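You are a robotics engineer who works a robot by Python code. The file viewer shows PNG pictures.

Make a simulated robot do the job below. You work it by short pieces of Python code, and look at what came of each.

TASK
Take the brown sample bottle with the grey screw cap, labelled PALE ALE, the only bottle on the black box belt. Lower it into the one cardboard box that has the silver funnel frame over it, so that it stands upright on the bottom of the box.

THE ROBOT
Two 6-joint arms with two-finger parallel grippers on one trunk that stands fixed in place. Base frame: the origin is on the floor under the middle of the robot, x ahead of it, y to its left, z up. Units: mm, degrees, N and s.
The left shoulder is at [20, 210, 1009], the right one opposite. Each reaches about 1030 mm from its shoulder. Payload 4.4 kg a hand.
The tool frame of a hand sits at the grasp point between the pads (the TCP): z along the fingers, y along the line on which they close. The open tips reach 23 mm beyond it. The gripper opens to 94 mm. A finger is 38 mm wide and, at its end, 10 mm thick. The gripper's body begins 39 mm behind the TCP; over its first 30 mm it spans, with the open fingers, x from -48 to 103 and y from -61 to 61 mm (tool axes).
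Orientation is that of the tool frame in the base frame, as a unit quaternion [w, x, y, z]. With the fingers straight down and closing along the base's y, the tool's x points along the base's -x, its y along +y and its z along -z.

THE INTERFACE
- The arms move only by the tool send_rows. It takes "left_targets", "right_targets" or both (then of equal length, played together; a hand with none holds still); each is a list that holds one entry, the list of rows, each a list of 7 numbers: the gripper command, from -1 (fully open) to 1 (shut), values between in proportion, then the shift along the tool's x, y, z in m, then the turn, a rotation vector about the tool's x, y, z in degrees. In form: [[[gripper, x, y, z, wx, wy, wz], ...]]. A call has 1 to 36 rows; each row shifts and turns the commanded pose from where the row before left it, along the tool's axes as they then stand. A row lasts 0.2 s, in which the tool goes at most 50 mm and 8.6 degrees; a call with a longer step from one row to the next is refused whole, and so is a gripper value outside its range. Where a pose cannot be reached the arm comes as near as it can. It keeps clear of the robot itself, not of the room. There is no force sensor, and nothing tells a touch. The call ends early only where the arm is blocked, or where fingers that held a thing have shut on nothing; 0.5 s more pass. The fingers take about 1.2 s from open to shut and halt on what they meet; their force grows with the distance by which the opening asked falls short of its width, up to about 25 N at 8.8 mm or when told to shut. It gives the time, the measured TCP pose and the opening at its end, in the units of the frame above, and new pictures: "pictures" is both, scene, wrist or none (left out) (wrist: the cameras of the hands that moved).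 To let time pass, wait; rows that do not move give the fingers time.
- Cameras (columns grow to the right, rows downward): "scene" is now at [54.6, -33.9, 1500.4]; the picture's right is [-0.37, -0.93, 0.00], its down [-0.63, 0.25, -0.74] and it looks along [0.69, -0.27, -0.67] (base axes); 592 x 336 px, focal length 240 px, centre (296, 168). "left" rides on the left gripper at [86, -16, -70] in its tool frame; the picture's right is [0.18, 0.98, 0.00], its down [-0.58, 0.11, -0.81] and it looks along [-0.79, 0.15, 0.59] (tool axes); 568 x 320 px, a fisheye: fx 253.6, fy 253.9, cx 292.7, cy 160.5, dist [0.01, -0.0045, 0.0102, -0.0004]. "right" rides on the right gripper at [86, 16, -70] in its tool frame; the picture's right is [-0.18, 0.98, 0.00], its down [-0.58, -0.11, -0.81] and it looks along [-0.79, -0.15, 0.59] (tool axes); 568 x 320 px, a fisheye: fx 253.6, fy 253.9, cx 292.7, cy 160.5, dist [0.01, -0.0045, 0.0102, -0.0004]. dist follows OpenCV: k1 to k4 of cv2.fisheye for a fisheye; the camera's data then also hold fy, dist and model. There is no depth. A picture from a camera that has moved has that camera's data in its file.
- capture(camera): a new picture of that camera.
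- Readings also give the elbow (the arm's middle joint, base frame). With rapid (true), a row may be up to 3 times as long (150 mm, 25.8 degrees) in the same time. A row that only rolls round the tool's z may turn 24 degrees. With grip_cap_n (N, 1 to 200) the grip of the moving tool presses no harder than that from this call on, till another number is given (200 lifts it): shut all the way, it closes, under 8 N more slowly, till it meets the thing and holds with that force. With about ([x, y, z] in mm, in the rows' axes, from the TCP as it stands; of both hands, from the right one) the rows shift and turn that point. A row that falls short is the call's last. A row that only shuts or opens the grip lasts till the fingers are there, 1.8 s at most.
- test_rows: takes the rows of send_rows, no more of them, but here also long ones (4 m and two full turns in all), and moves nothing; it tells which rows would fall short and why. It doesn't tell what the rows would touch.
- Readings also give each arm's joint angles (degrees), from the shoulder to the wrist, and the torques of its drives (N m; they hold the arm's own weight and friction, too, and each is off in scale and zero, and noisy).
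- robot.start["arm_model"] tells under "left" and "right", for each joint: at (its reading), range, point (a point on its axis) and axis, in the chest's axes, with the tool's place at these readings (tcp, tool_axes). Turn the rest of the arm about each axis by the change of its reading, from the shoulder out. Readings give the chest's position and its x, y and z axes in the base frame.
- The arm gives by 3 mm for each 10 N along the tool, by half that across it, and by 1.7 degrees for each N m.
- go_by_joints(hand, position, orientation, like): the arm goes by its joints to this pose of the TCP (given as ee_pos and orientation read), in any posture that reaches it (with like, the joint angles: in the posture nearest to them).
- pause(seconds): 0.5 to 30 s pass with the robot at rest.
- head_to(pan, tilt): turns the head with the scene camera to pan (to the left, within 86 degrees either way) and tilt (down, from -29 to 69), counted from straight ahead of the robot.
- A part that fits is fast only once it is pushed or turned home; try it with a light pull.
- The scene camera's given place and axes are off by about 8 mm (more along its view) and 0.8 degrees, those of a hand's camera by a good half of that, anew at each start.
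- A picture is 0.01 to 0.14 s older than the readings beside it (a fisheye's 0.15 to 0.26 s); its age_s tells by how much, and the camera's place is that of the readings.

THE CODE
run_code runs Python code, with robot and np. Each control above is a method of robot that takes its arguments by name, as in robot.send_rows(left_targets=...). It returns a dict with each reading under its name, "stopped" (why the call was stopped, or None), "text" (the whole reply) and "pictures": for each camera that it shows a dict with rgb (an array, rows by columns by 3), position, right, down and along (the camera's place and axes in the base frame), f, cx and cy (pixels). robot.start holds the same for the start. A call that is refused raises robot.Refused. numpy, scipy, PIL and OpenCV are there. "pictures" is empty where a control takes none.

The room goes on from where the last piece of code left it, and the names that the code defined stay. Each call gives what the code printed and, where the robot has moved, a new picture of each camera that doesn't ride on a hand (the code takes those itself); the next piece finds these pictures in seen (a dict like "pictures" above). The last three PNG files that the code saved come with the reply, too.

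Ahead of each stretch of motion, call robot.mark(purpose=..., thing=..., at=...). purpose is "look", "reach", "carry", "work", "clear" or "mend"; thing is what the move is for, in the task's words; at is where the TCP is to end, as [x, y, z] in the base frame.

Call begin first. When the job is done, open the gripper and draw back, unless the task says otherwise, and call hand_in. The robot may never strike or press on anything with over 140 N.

Request:
begin()

```text
The code runs in /workdir/runs/start0.
t: 0.0
left_ee_pos: [720.7, 168.3, 1047.4]
left_orientation: [0.0, 0.092, 0.996, 0.0]
left_finger_gap: 94.0
left_joint angles: [-14.4, 43.5, 0.0, 75.7, -21.0, 67.5, 13.2]
left_joint torques: [-14.86, -24.48, 1.57, -9.57, -0.49, 0.01, 0.39]
left_elbow: [357.7, 233.3, 1330.3]
right_ee_pos: [641.3, -393.2, 1111.8]
right_orientation: [-0.001, 0.091, 0.996, -0.001]
right_finger_gap: 93.7
right_joint angles: [0.9, 27.5, 0.0, 83.5, -21.4, 70.0, 17.1]
right_joint torques: [-7.74, -30.56, 2.29, -9.58, -1.32, -0.11, -0.02]
right_elbow: [275.4, -348.0, 1379.0]
chest position: [-0.1, 0.4, 1008.5]
chest axes: [[1.0, 0.0002, 0.0], [-0.0002, 1.0, 0.0], [0.0, 0.0, 1.0]]
head pan, tilt: [-21.8, 42.4]
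at 0 s; pictures: scene
```

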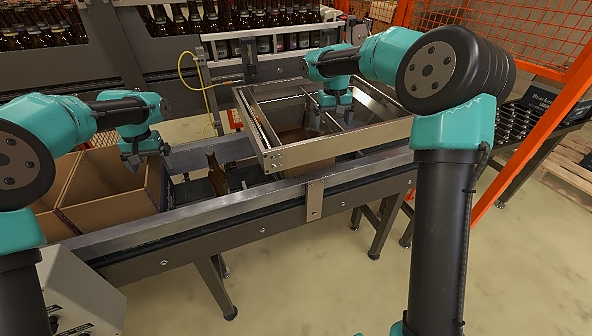

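```python
from PIL import Image
import json
print(robot.start.keys())
print(robot.start['text'])
print(robot.start['arm_model'])
def save(p,name,scale=2,crop=None):
    im=Image.fromarray(p['rgb'])
    if crop: im=im.crop(crop)
    im=im.resize((im.width*scale,im.height*scale),Image.LANCZOS); im.save(name)
P0={}
for c in ['scene','left','right']:
    r=robot.capture(camera=c); P0[c]=r['pictures'][c]
    print({k:v for k,v in P0[c].items() if k!='rgb'})
    save(P0[c],c+'.png',3 if c=='scene' else 2)
```

```text
dict_keys(['stopped', 'text', 't', 'left_ee_pos', 'left_orientation', 'left_finger_gap', 'left_joint angles', 'left_joint torques', 'left_elbow', 'right_ee_pos', 'right_orientation', 'right_finger_gap', 'right_joint angles', 'right_joint torques', 'right_elbow', 'chest position', 'chest axes', 'head pan, tilt', 'pictures', 'arm_model'])
t: 0.0
left_ee_pos: [720.7, 168.3, 1047.4]
left_orientation: [0.0, 0.092, 0.996, 0.0]
left_finger_gap: 94.0
left_joint angles: [-14.4, 43.5, 0.0, 75.7, -21.0, 67.5, 13.2]
left_joint torques: [-14.86, -24.48, 1.57, -9.57, -0.49, 0.01, 0.39]
left_elbow: [357.7, 233.3, 1330.3]
right_ee_pos: [641.3, -393.2, 1111.8]
right_orientation: [-0.001, 0.091, 0.996, -0.001]
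right_finger_gap: 93.7
right_joint angles: [0.9, 27.5, 0.0, 83.5, -21.4, 70.0, 17.1]
right_joint torques: [-7.74, -30.56, 2.29, -9.58, -1.32, -0.11, -0.02]
right_elbow: [275.4, -348.0, 1379.0]
chest position: [-0.1, 0.4, 1008.5]
chest axes: [[1.0, 0.0002, 0.0], [-0.0002, 1.0, 0.0], [0.0, 0.0, 1.0]]
head pan, tilt: [-21.8, 42.4]
{'left': {'at': [-14.44, 43.49, 0.0, 75.66, -21.03, 67.48, 13.15], 'range': [[-129.0, 129.0], [-84.0, 118.0], [0.0, 0.0], [2.0, 147.0], [-164.0, 164.0], [-115.0, 115.0], [-172.0, 172.0]], 'point': [[20.0, 148.4, -167.7], [20.0, 209.6, 0.0], [113.5, 221.9, 103.9], [360.4, 233.9, 322.2], [480.0, 197.5, 312.2], [721.5, 168.6, 215.8], [721.5, 168.5, 145.8]], 'axis': [[0.0, 0.3429, 0.9394], [0.2494, 0.9097, -0.3321], [0.0, 0.0, 0.0], [0.2494, 0.9097, -0.3321], [-0.8458, 0.3716, 0.3828], [0.4021, 0.9156, -0.0005], [0.0001, 0.0006, 1.0]], 'slides': [False, False, False, False, False, False, False], 'tcp': [721.4, 168.5, 38.8], 'tool_axes': [[-0.9831, 0.1832, 0.0], [0.1832, 0.9831, -0.0006], [-0.0001, -0.0006, -1.0]]}, 'right': {'at': [0.94, 27.51, 0.0, 83.5, -21.38, 70.0, 17.14], 'range': [[-129.0, 129.0], [-84.0, 118.0], [0.0, 0.0], [2.0, 147.0], [-164.0, 164.0], [-115.0, 115.0], [-172.0, 172.0]], 'point': [[20.0, -148.4, -167.7], [20.0, -209.6, 0.0], [84.8, -253.3, 116.5], [272.3, -349.2, 370.4], [397.7, -349.7, 365.7], [640.9, -392.5, 279.5], [640.9, -392.5, 209.5]], 'axis': [[0.0, 0.3429, -0.9394], [0.0164, 0.9392, 0.3429], [0.0, 0.0, 0.0], [0.0164, 0.9392, 0.3429], [0.9334, 0.1086, -0.3421], [-0.1154, 0.9933, 0.0003], [0.0, 0.0004, -1.0]], 'slides': [False, False, False, False, False, False, False], 'tcp': [640.9, -392.4, 102.5], 'tool_axes': [[-0.9832, 0.1825, 0.0001], [0.1825, 0.9832, 0.0003], [0.0, 0.0004, -1.0]]}}
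{'position': array([  54.6,  -33.9, 1500.4]), 'right': array([-0.3716, -0.9284,  0.    ]), 'down': array([-0.6255,  0.2504, -0.739 ]), 'along': array([ 0.6861, -0.2746, -0.6737]), 'f': 240.5, 'cx': 296.0, 'cy': 168.0, 'age_s': 0.042}
{'position': array([ 634.3,  168.9, 1116.4]), 'right': array([-1.e-03,  1.e+00,  1.e-04]), 'down': array([5.911e-01, 5.000e-04, 8.067e-01]), 'along': array([ 8.067e-01,  8.000e-04, -5.911e-01]), 'f': 253.6, 'cx': 292.7, 'cy': 160.5, 'fy': 253.9, 'dist': array([ 0.01  , -0.0045,  0.0102, -0.0004]), 'model': 'fisheye', 'age_s': 0.209}
{'position': array([ 560.7, -360.1, 1181.9]), 'right': array([ 3.608e-01,  9.327e-01, -9.000e-04]), 'down': array([ 0.5506, -0.2122,  0.8073]), 'along': array([ 0.7528, -0.2917, -0.5901]), 'f': 253.6, 'cx': 292.7, 'cy': 160.5, 'fy': 253.9, 'dist': array([ 0.01  , -0.0045,  0.0102, -0.0004]), 'model': 'fisheye', 'age_s': 0.202}
at 0 s; pictures: scene.png, left.png, right.png
```

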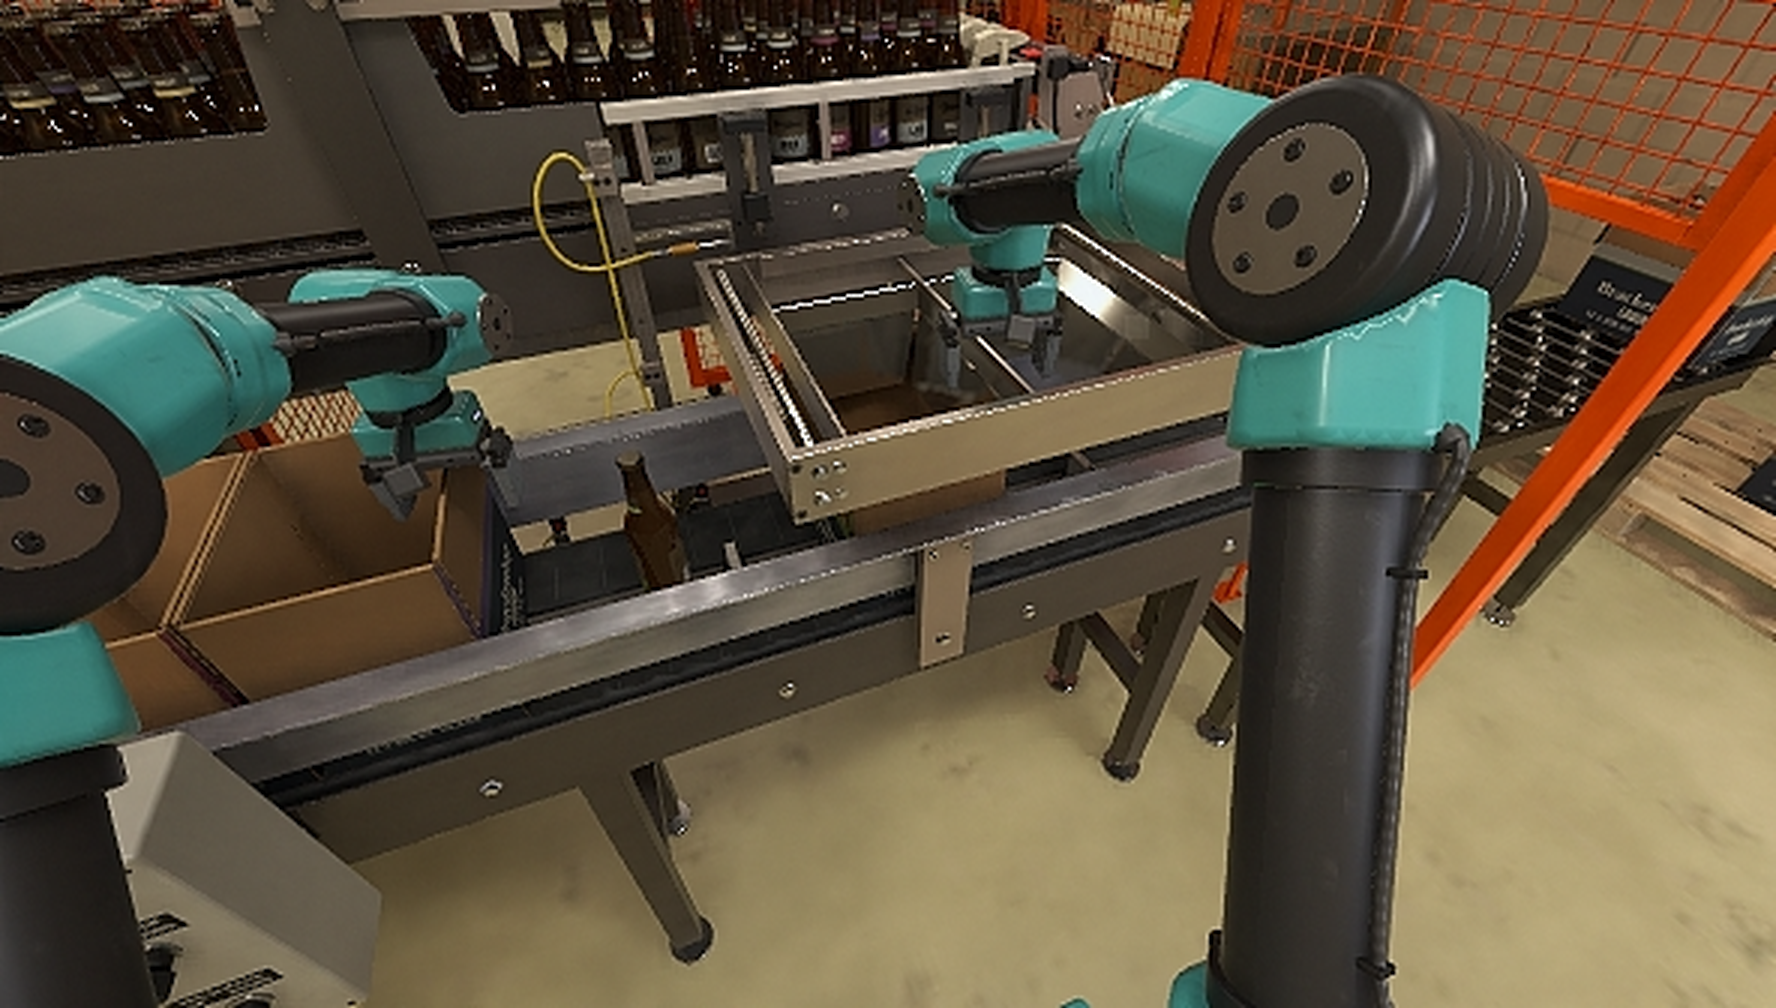

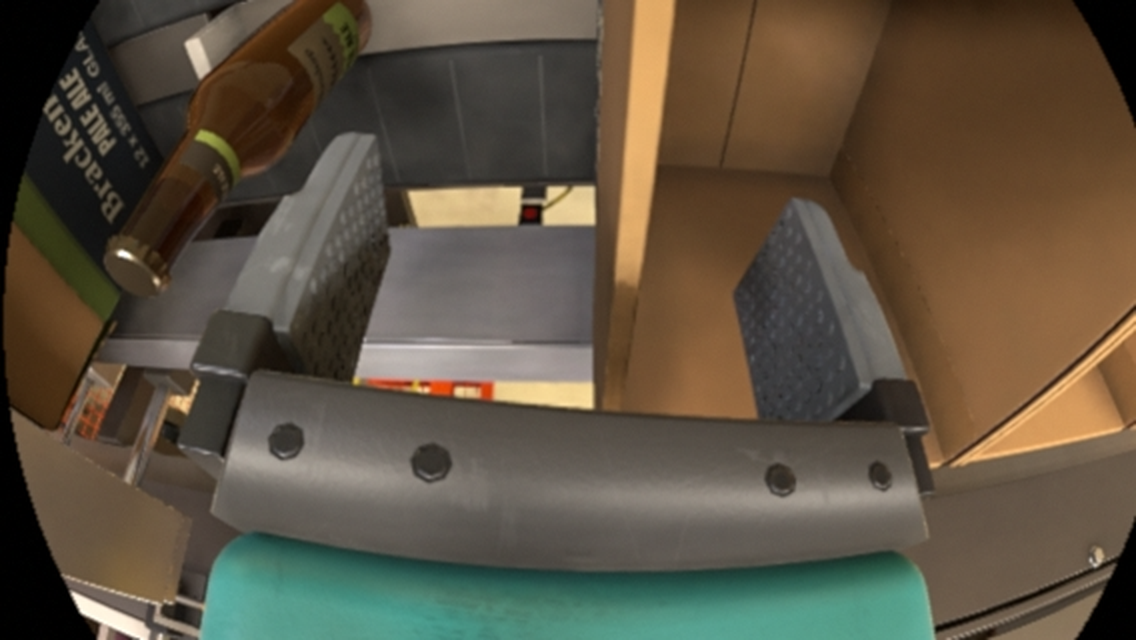

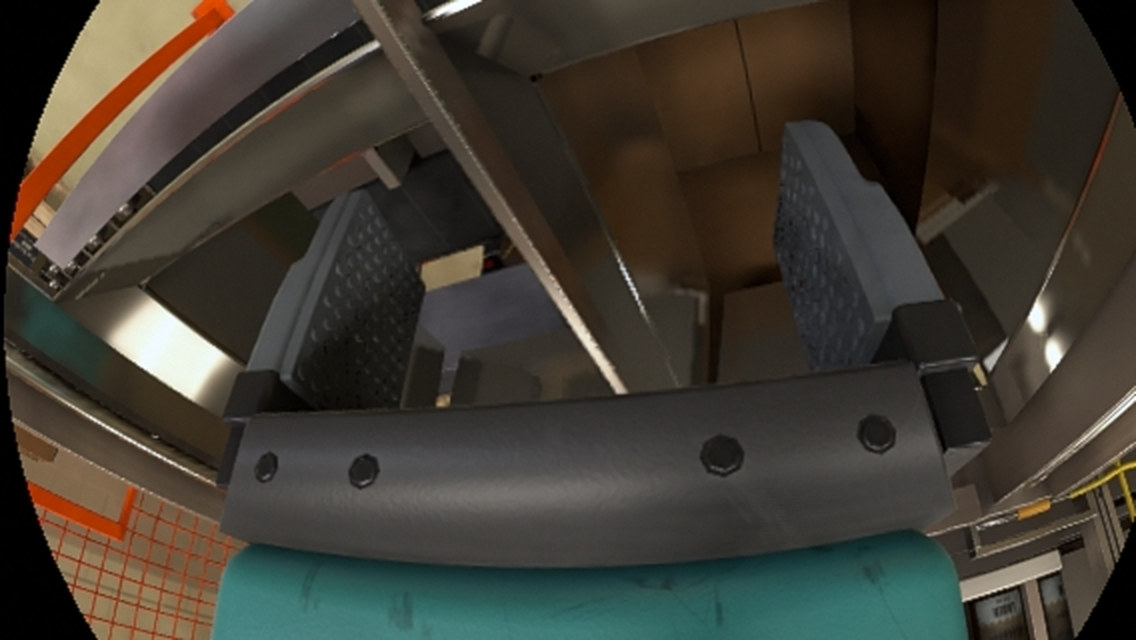

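```python
import cv2
from PIL import ImageDraw
def ray(p,u,v):
    if p.get('model')=='fisheye':
        x=(u-p['cx'])/p['f']; y=(v-p['cy'])/p['fy']; td=np.hypot(x,y); k=p['dist']; t=td
        for _ in range(20):
            t=td/(1+k[0]*t**2+k[1]*t**4+k[2]*t**6+k[3]*t**8)
        s=np.sin(t)/max(td,1e-9); d=np.array([x*s,y*s,np.cos(t)])
    else:
        d=np.array([(u-p['cx'])/p['f'],(v-p['cy'])/p['f'],1.])
    w=d[0]*np.array(p['right'])+d[1]*np.array(p['down'])+d[2]*np.array(p['along'])
    return np.array(p['position'],float),w/np.linalg.norm(w)
def proj(p,X):
    d=np.array(X,float)-p['position']; c=np.array([d@p['right'],d@p['down'],d@p['along']])
    if p.get('model')=='fisheye':
        r=np.hypot(c[0],c[1]); t=np.arctan2(r,c[2]); k=p['dist']; td=t*(1+k[0]*t**2+k[1]*t**4+k[2]*t**6+k[3]*t**8)
        return np.array([p['cx']+p['f']*td*c[0]/r,p['cy']+p['fy']*td*c[1]/r])
    return np.array([p['cx']+p['f']*c[0]/c[2],p['cy']+p['f']*c[1]/c[2]])
def tri(*obs):
    A=np.zeros((3,3));b=np.zeros(3);R=[]
    for p,u,v in obs:
        o,d=ray(p,u,v);M=np.eye(3)-np.outer(d,d);A+=M;b+=M@o;R.append((o,M))
    X=np.linalg.solve(A,b)
    return X.round(1),[round(float(np.linalg.norm(M@(X-o))),1) for o,M in R]
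def onz(p,u,v,z):
    o,d=ray(p,u,v);return (o+d*(z-o[2])/d[2]).round(1)
def zoom(p,name,crop,s=6,gamma=1.0,step=10,pts=None):
    a=(255*(p['rgb']/255.)**gamma).astype(np.uint8)
    im=Image.fromarray(a).crop(crop); im=im.resize((im.width*s,im.height*s),Image.BICUBIC)
    d=ImageDraw.Draw(im)
    for u in range((crop[0]+step-1)//step*step,crop[2],step):
        x=(u-crop[0]+.5)*s; d.line([x,0,x,8],fill='yellow'); d.text((x+2,8),str(u),fill='yellow')
    for v in range((crop[1]+step-1)//step*step,crop[3],step):
        y=(v-crop[1]+.5)*s; d.line([0,y,8,y],fill='yellow'); d.text((10,y-5),str(v),fill='yellow')
    for q in (pts if pts is not None else []):
        x=(q[0]-crop[0]+.5)*s;y=(q[1]-crop[1]+.5)*s; d.ellipse([x-1.5,y-1.5,x+1.5,y+1.5],fill='cyan')
    im.save(name)
def avg(c,n=8):
    ps=[robot.capture(camera=c)['pictures'][c] for _ in range(n)]
    p=dict(ps[-1]);p['rgb']=np.mean([q['rgb'] for q in ps],0).round().astype(np.uint8);return p
for c in P0: P0[c]=avg(c)
zoom(P0['scene'],'a.png',(160,120,300,230),9,0.7)
zoom(P0['scene'],'b.png',(220,60,430,200),7,0.7)
zoom(P0['left'],'c.png',(0,0,220,170),6,0.8)
```

```text
at 0 s; pictures: a.png, b.png, c.png
```

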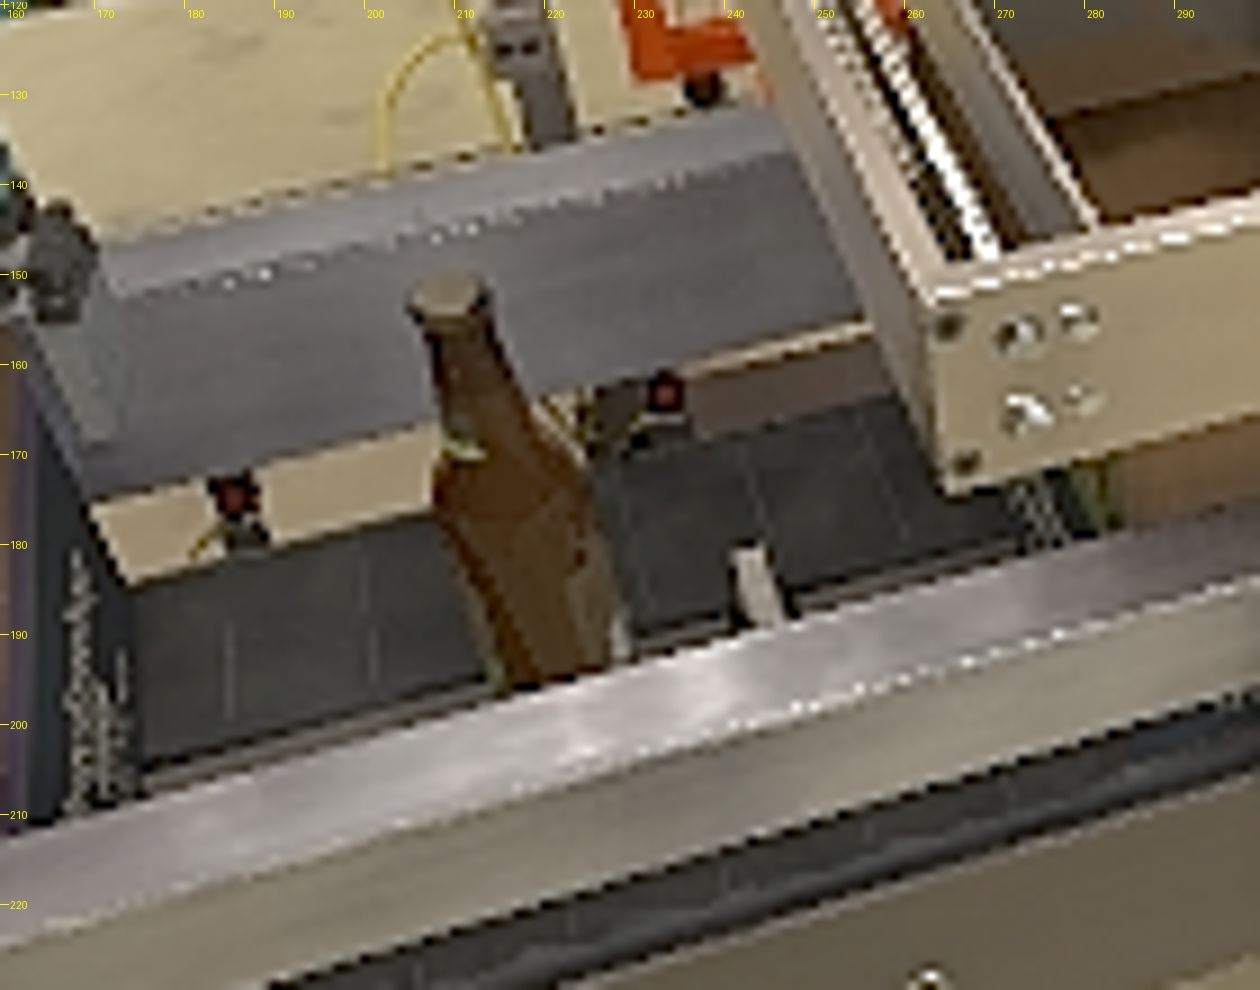

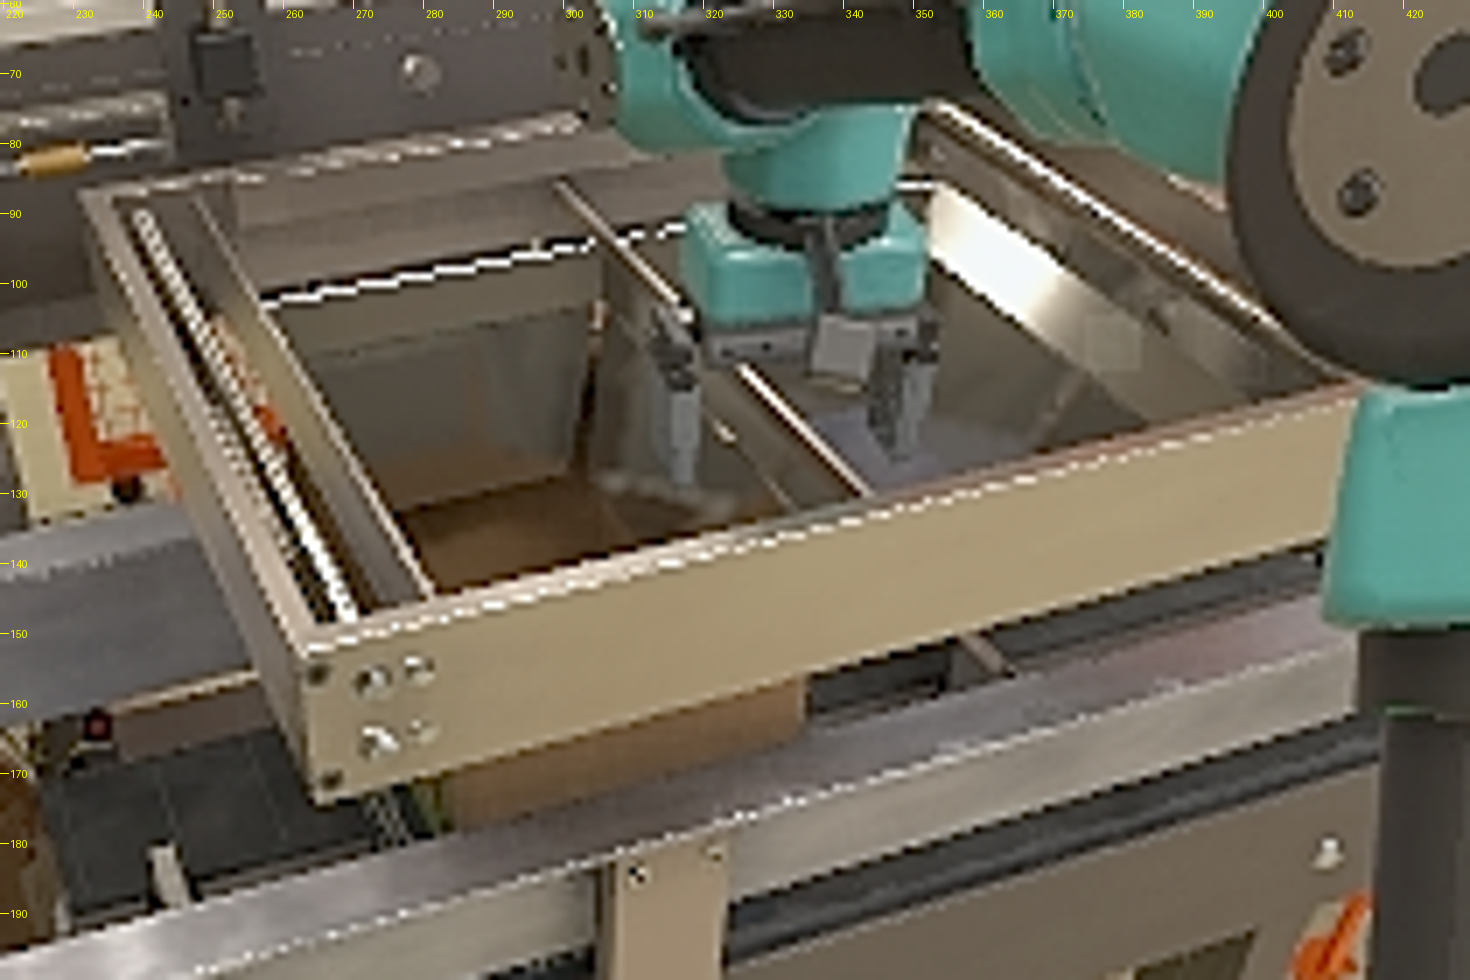

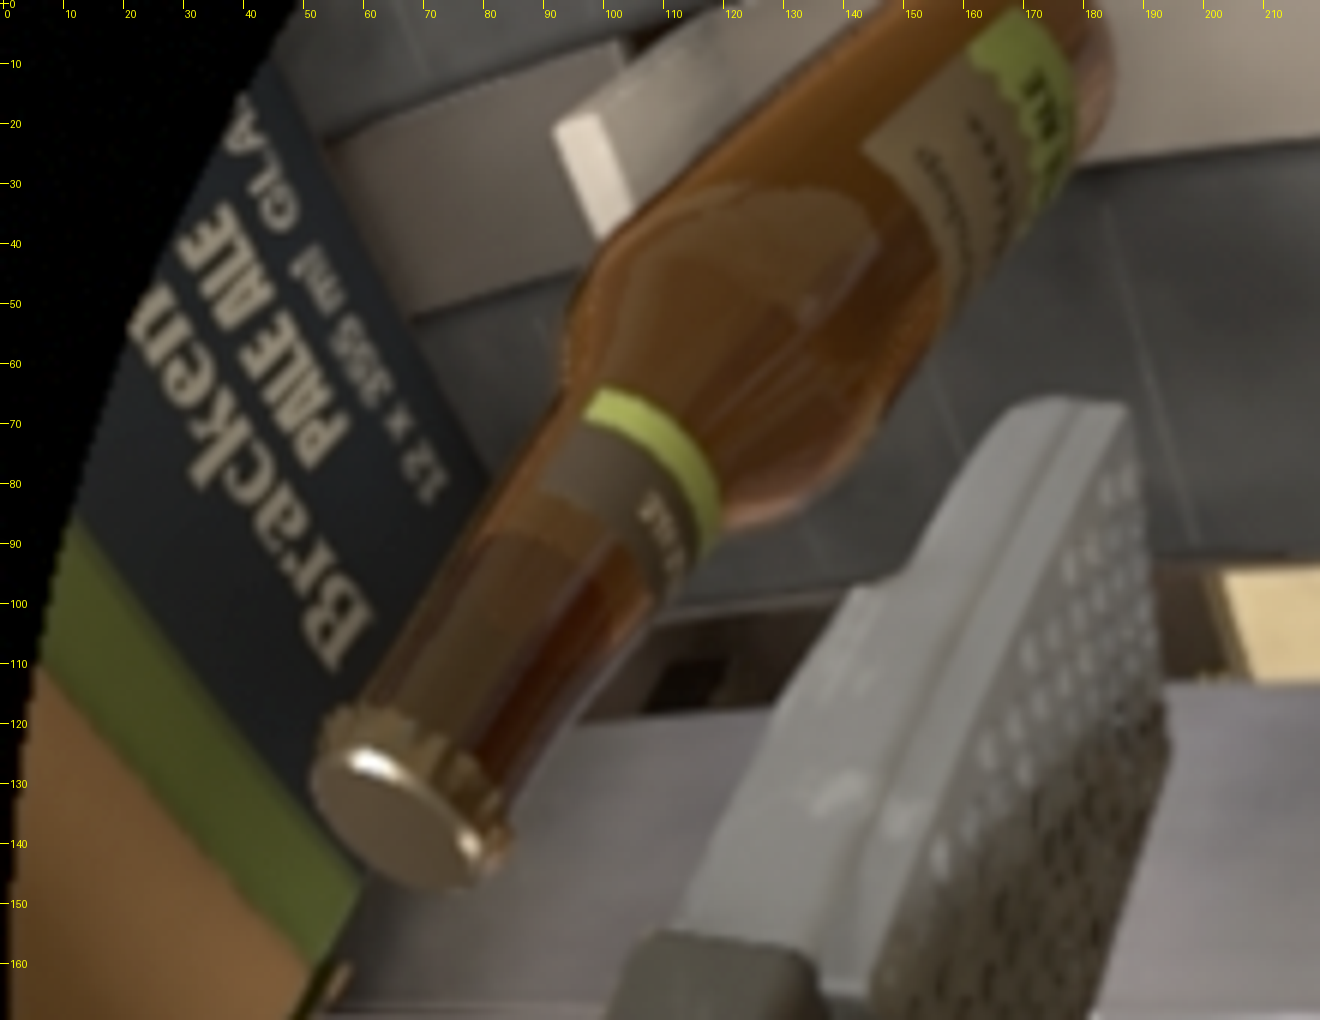

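```python
S,L,Rr=P0['scene'],P0['left'],P0['right']
print('cap',tri((S,209.3,152.2),(L,66,135.5)))
print('sensor',tri((S,185.5,174.7),(L,265.5,106.5)))
print('lug',tri((S,242.5,180.3),(L,102,38)))
zoom(L,'a.png',(0,0,568,320),3,0.7,20)
zoom(Rr,'b.png',(0,0,568,320),3,0.55,20)
zoom(Rr,'c.png',(240,0,568,240),5,0.5,20)
```

```text
cap (array([ 7.3190e+02, -3.0000e-01,  1.0153e+03]), [5.3, 5.3])
sensor (array([914.7, 126. , 794.1]), [4.6, 4.6])
lug (array([737.8, -84.8, 839.8]), [0.7, 0.7])
at 0 s; pictures: a.png, b.png, c.png
```

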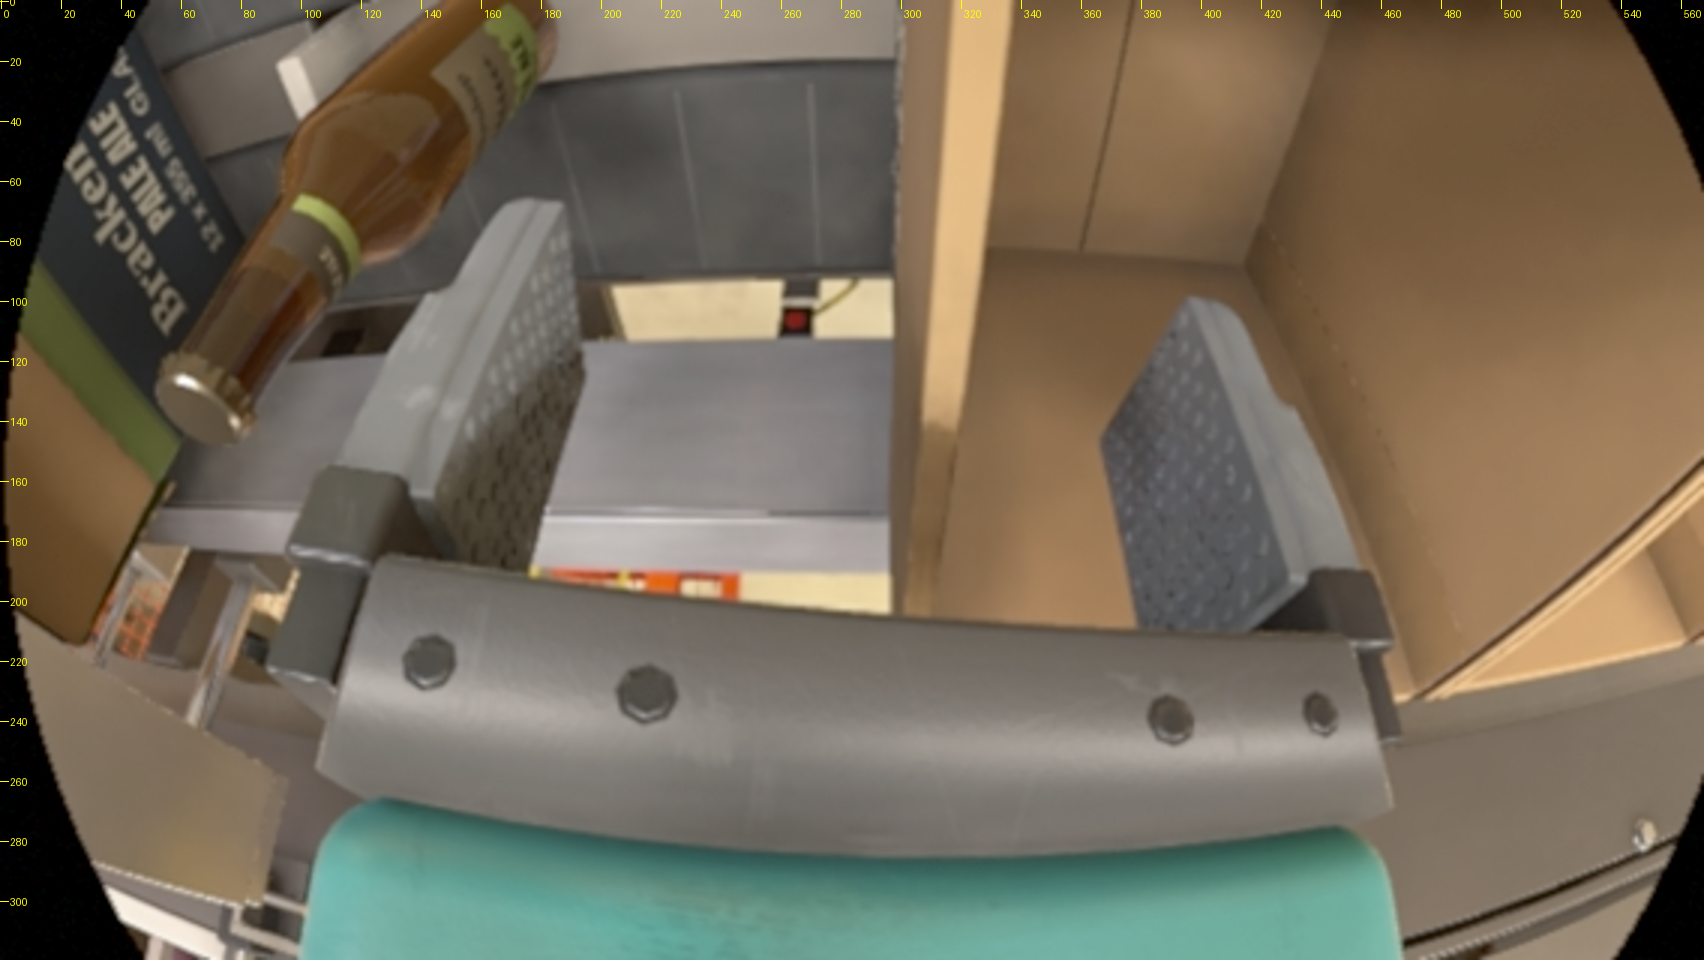

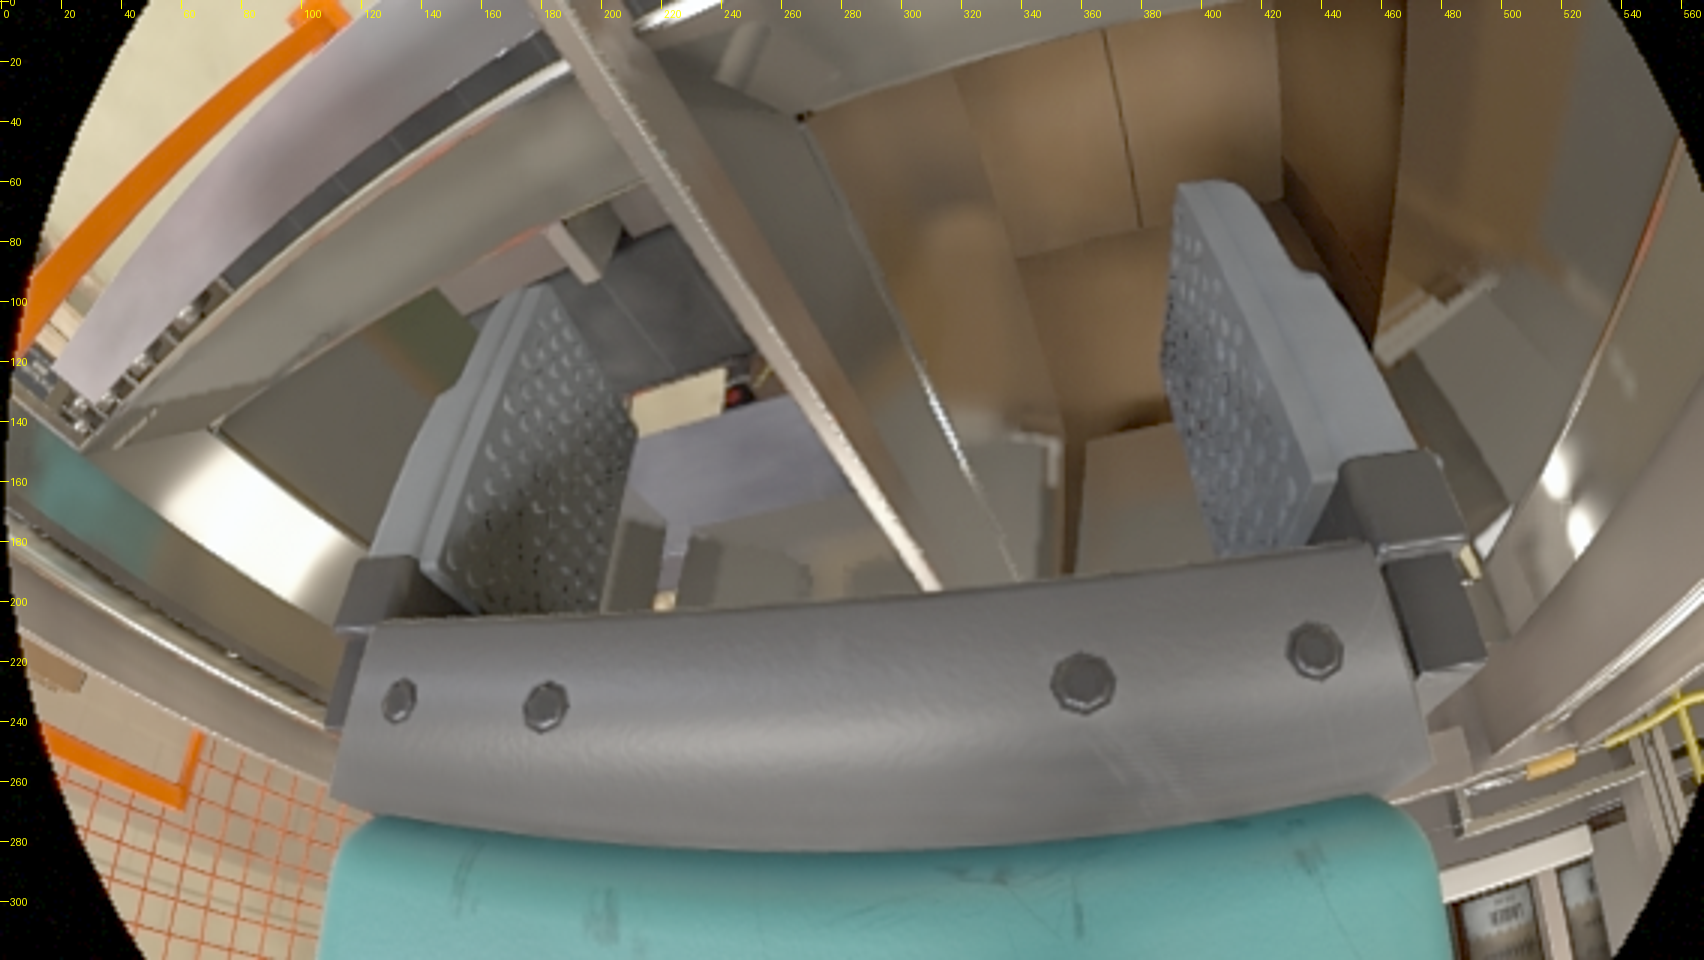

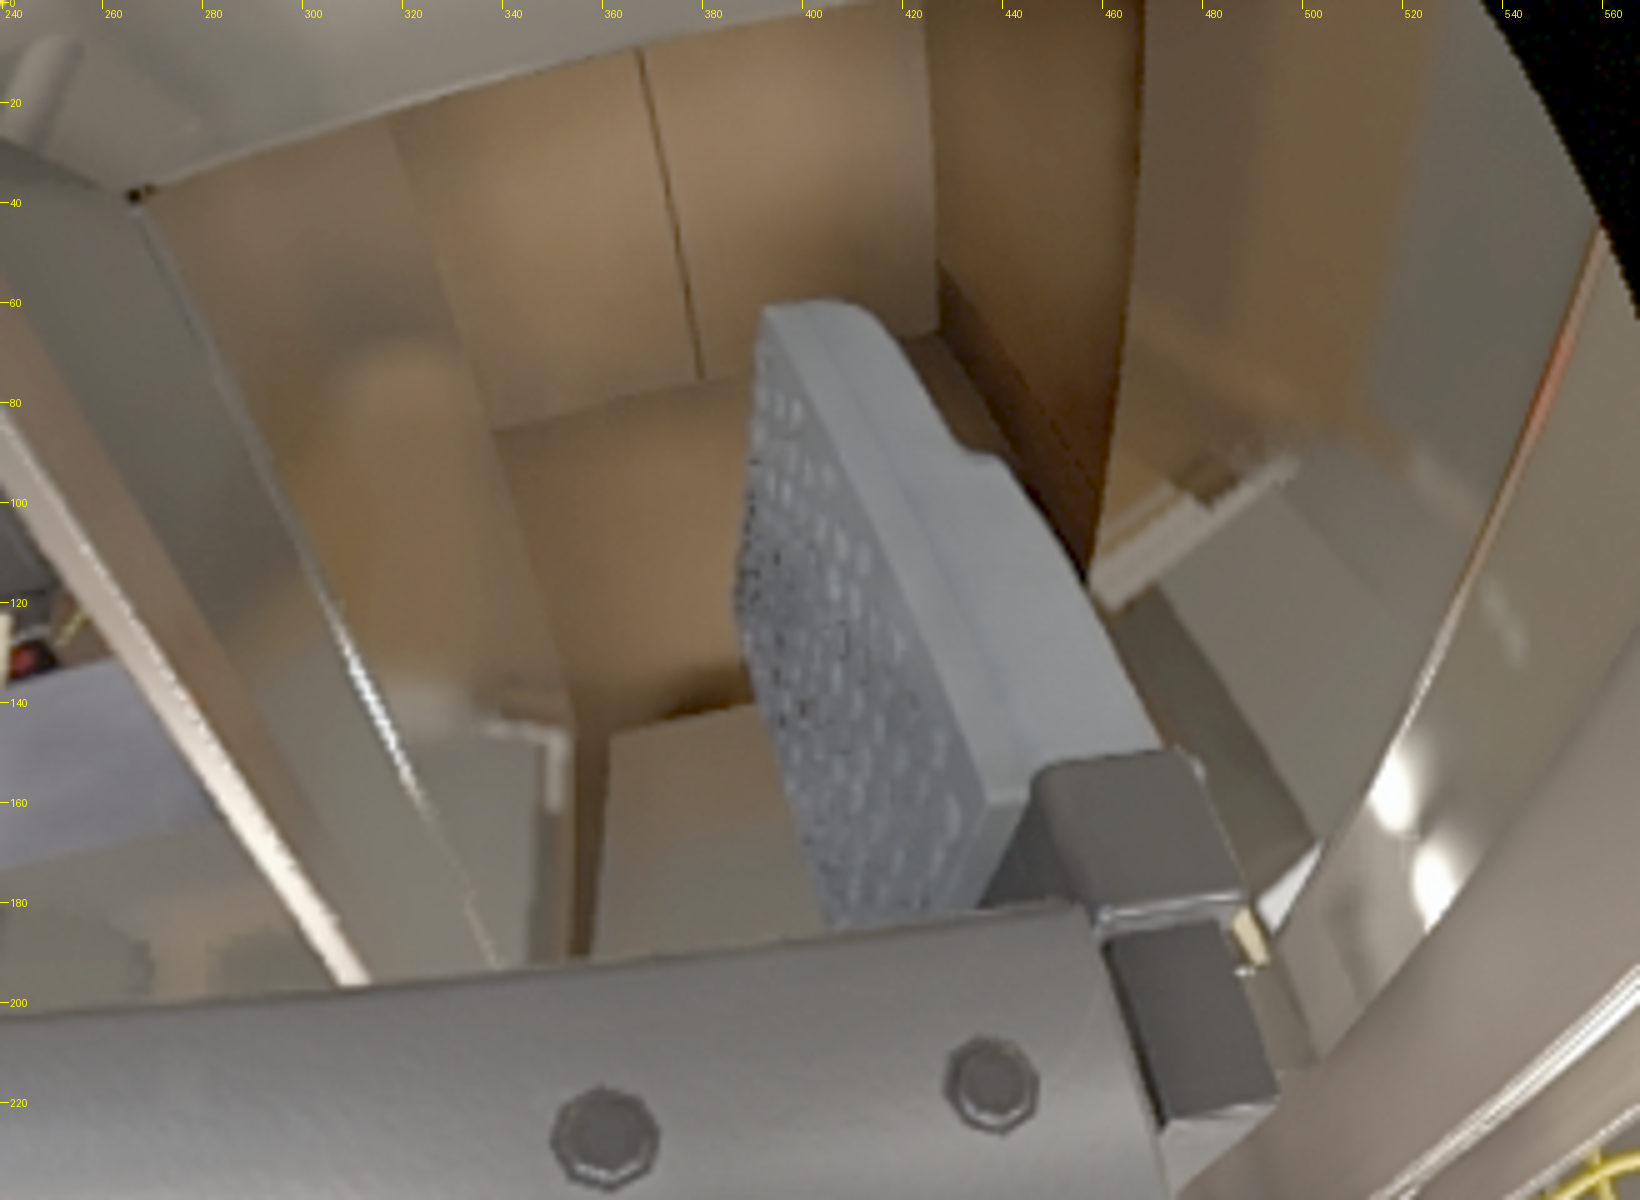

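```python
print('plate corner',tri((S,300.5,127.5),(Rr,361.5,146.5)))
print('yellow',tri((S,227.3,82.2),(Rr,516.5,254.5)))
print('frame far left top',tri((S,231,87),(L,88,301)))
for z in (1080,1100,1120):
    print(z,[onz(S,*q,z) for q in [(231,87),(263,153),(352,74),(299,85),(343,130),(247,88),(281,144)]])
    print('   ',[onz(Rr,*q,z) for q in [(181,0),(310,196),(27,150)]])
for z in (780,790,800):
    print(z,[onz(Rr,*q,z) for q in [(338.5,86),(427,65.5),(380,75),(367,9),(317,23),(424,0)]])
from scipy.spatial.transform import Rotation as Rot, Slerp
def Rq(q): return Rot.from_quat([q[1],q[2],q[3],q[0]])
def row(p0,R0,p1,R1,g):
    return [float(g)]+list(R0.inv().apply(np.array(p1,float)-p0)/1000)+list((R0.inv()*R1).as_rotvec(degrees=True))
Rdown=Rot.from_matrix(np.array([[-1,0,0],[0,1,0],[0,0,-1.]]).T)
def ori(yaw=0,pitch=0): return Rot.from_euler('z',yaw,degrees=True)*Rot.from_euler('y',-pitch,degrees=True)*Rdown
st=robot.start
def test(hand,wps,st):
    p=np.array(st[hand+'_ee_pos']);R=Rq(st[hand+'_orientation']);rows=[]
    for q,Q in wps:
        rows.append(row(p,R,q,Q,-1));p=np.array(q,float);R=Q
    print(robot.test_rows(**{hand+'_targets':[rows]})['text'])
test('right',[((660,-300,1180),ori()),((720,0,1180),ori()),((732,0,1000),ori()),((732,0,1100),ori()),((640,-30,1370),ori()),((640,-280,1370),ori()),((720,-280,1200),ori()),((720,-280,1005),ori())],st)
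test('left',[((732,0,1080),ori()),((732,0,1000),ori()),((732,0,1100),ori()),((600,-30,1370),ori()),((600,-200,1370),ori())],st)
```

```text
plate corner (array([ 844.8, -368. ,  954.5]), [6.1, 6.1])
yellow (array([ 995.8, -128.7, 1128.6]), [8.4, 8.4])
frame far left top (array([ 948. , -126.8, 1127.1]), [7.6, 7.6])
1080 [array([1041.5, -140.8, 1080. ]), array([ 574.5, -143. , 1080. ]), array([ 976.6, -676.9, 1080. ]), array([ 955.7, -408. , 1080. ]), array([ 592.3, -408. , 1080. ]), array([1007.5, -199.7, 1080. ]), array([ 595.3, -203.3, 1080. ])]
    [array([ 570.7, -413. , 1080. ]), array([ 743.6, -415.2, 1080. ]), array([ 579. , -651.1, 1080. ])]
1100 [array([ 994.5, -135.7, 1100. ]), array([ 549.7, -137.8, 1100. ]), array([ 932.7, -646.3, 1100. ]), array([ 912.8, -390.2, 1100. ]), array([ 566.7, -390.2, 1100. ]), array([ 962.2, -191.8, 1100. ]), array([ 569.6, -195.2, 1100. ])]
    [array([ 568.7, -402.6, 1100. ]), array([ 707.7, -404.4, 1100. ]), array([ 575.4, -593.9, 1100. ])]
1120 [array([ 947.6, -130.6, 1120. ]), array([ 525. , -132.6, 1120. ]), array([ 888.9, -615.7, 1120. ]), array([ 869.9, -372.4, 1120. ]), array([ 541.1, -372.4, 1120. ]), array([ 916.9, -183.9, 1120. ]), array([ 543.9, -187.1, 1120. ])]
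    [array([ 566.8, -392.2, 1120. ]), array([ 671.8, -393.6, 1120. ]), array([ 571.8, -536.8, 1120. ])]
780 [array([ 874.1, -384.9,  780. ]), array([ 874.6, -200.2,  780. ]), array([ 872.6, -299.6,  780. ]), array([ 731.8, -298.5,  780. ]), array([ 732.5, -384.3,  780. ]), array([ 736.2, -198.1,  780. ])]
790 [array([ 866.3, -384.3,  790. ]), array([ 866.8, -204.2,  790. ]), array([ 864.8, -301.1,  790. ]), array([ 727.5, -300.1,  790. ]), array([ 728.3, -383.7,  790. ]), array([ 731.8, -202.1,  790. ])]
800 [array([ 858.5, -383.7,  800. ]), array([ 859. , -208.2,  800. ]), array([ 857.1, -302.6,  800. ]), array([ 723.3, -301.6,  800. ]), array([ 724. , -383.1,  800. ]), array([ 727.5, -206.1,  800. ])]
right hand would fall short: row 3, 4 (row 3: the arm would meet the other arm; short by 120.0 mm and 0.0 degrees; another posture of the arm reaches the last pose)
left hand would fall short: row 5 (row 5: joint 5 at its end (1 is at the shoulder); short by 129.0 mm and 0.0 degrees; no clear posture reaches the last pose from here)
at 0 s; pictures: scene
```

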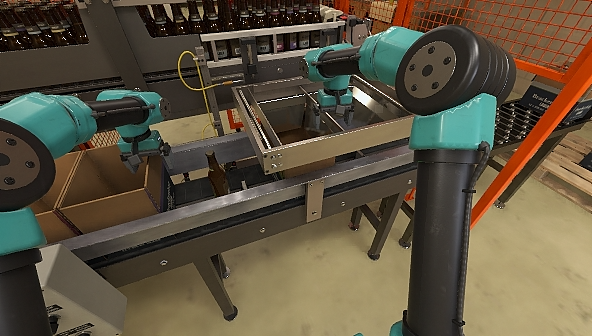

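```python
robot.mark(purpose="look",thing="space over the silver funnel frame and the bottle",at=list(st['right_ee_pos']))
r=robot.head_to(pan=-12,tilt=20)
S1=avg('scene')
print({k:v for k,v in S1.items() if k!='rgb'})
zoom(S1,'a.png',(0,0,592,336),3,0.8,20)
zoom(S1,'b.png',(130,160,460,336),5,0.7,10)
```

```text
{'position': array([  70.7,  -21.6, 1538.9]), 'right': array([-0.2096, -0.9778,  0.    ]), 'down': array([-0.3338,  0.0715, -0.9399]), 'along': array([ 0.9191, -0.197 , -0.3413]), 'f': 240.5, 'cx': 296.0, 'cy': 168.0, 'age_s': 0.035}
at 1 s; pictures: scene, a.png, b.png
```

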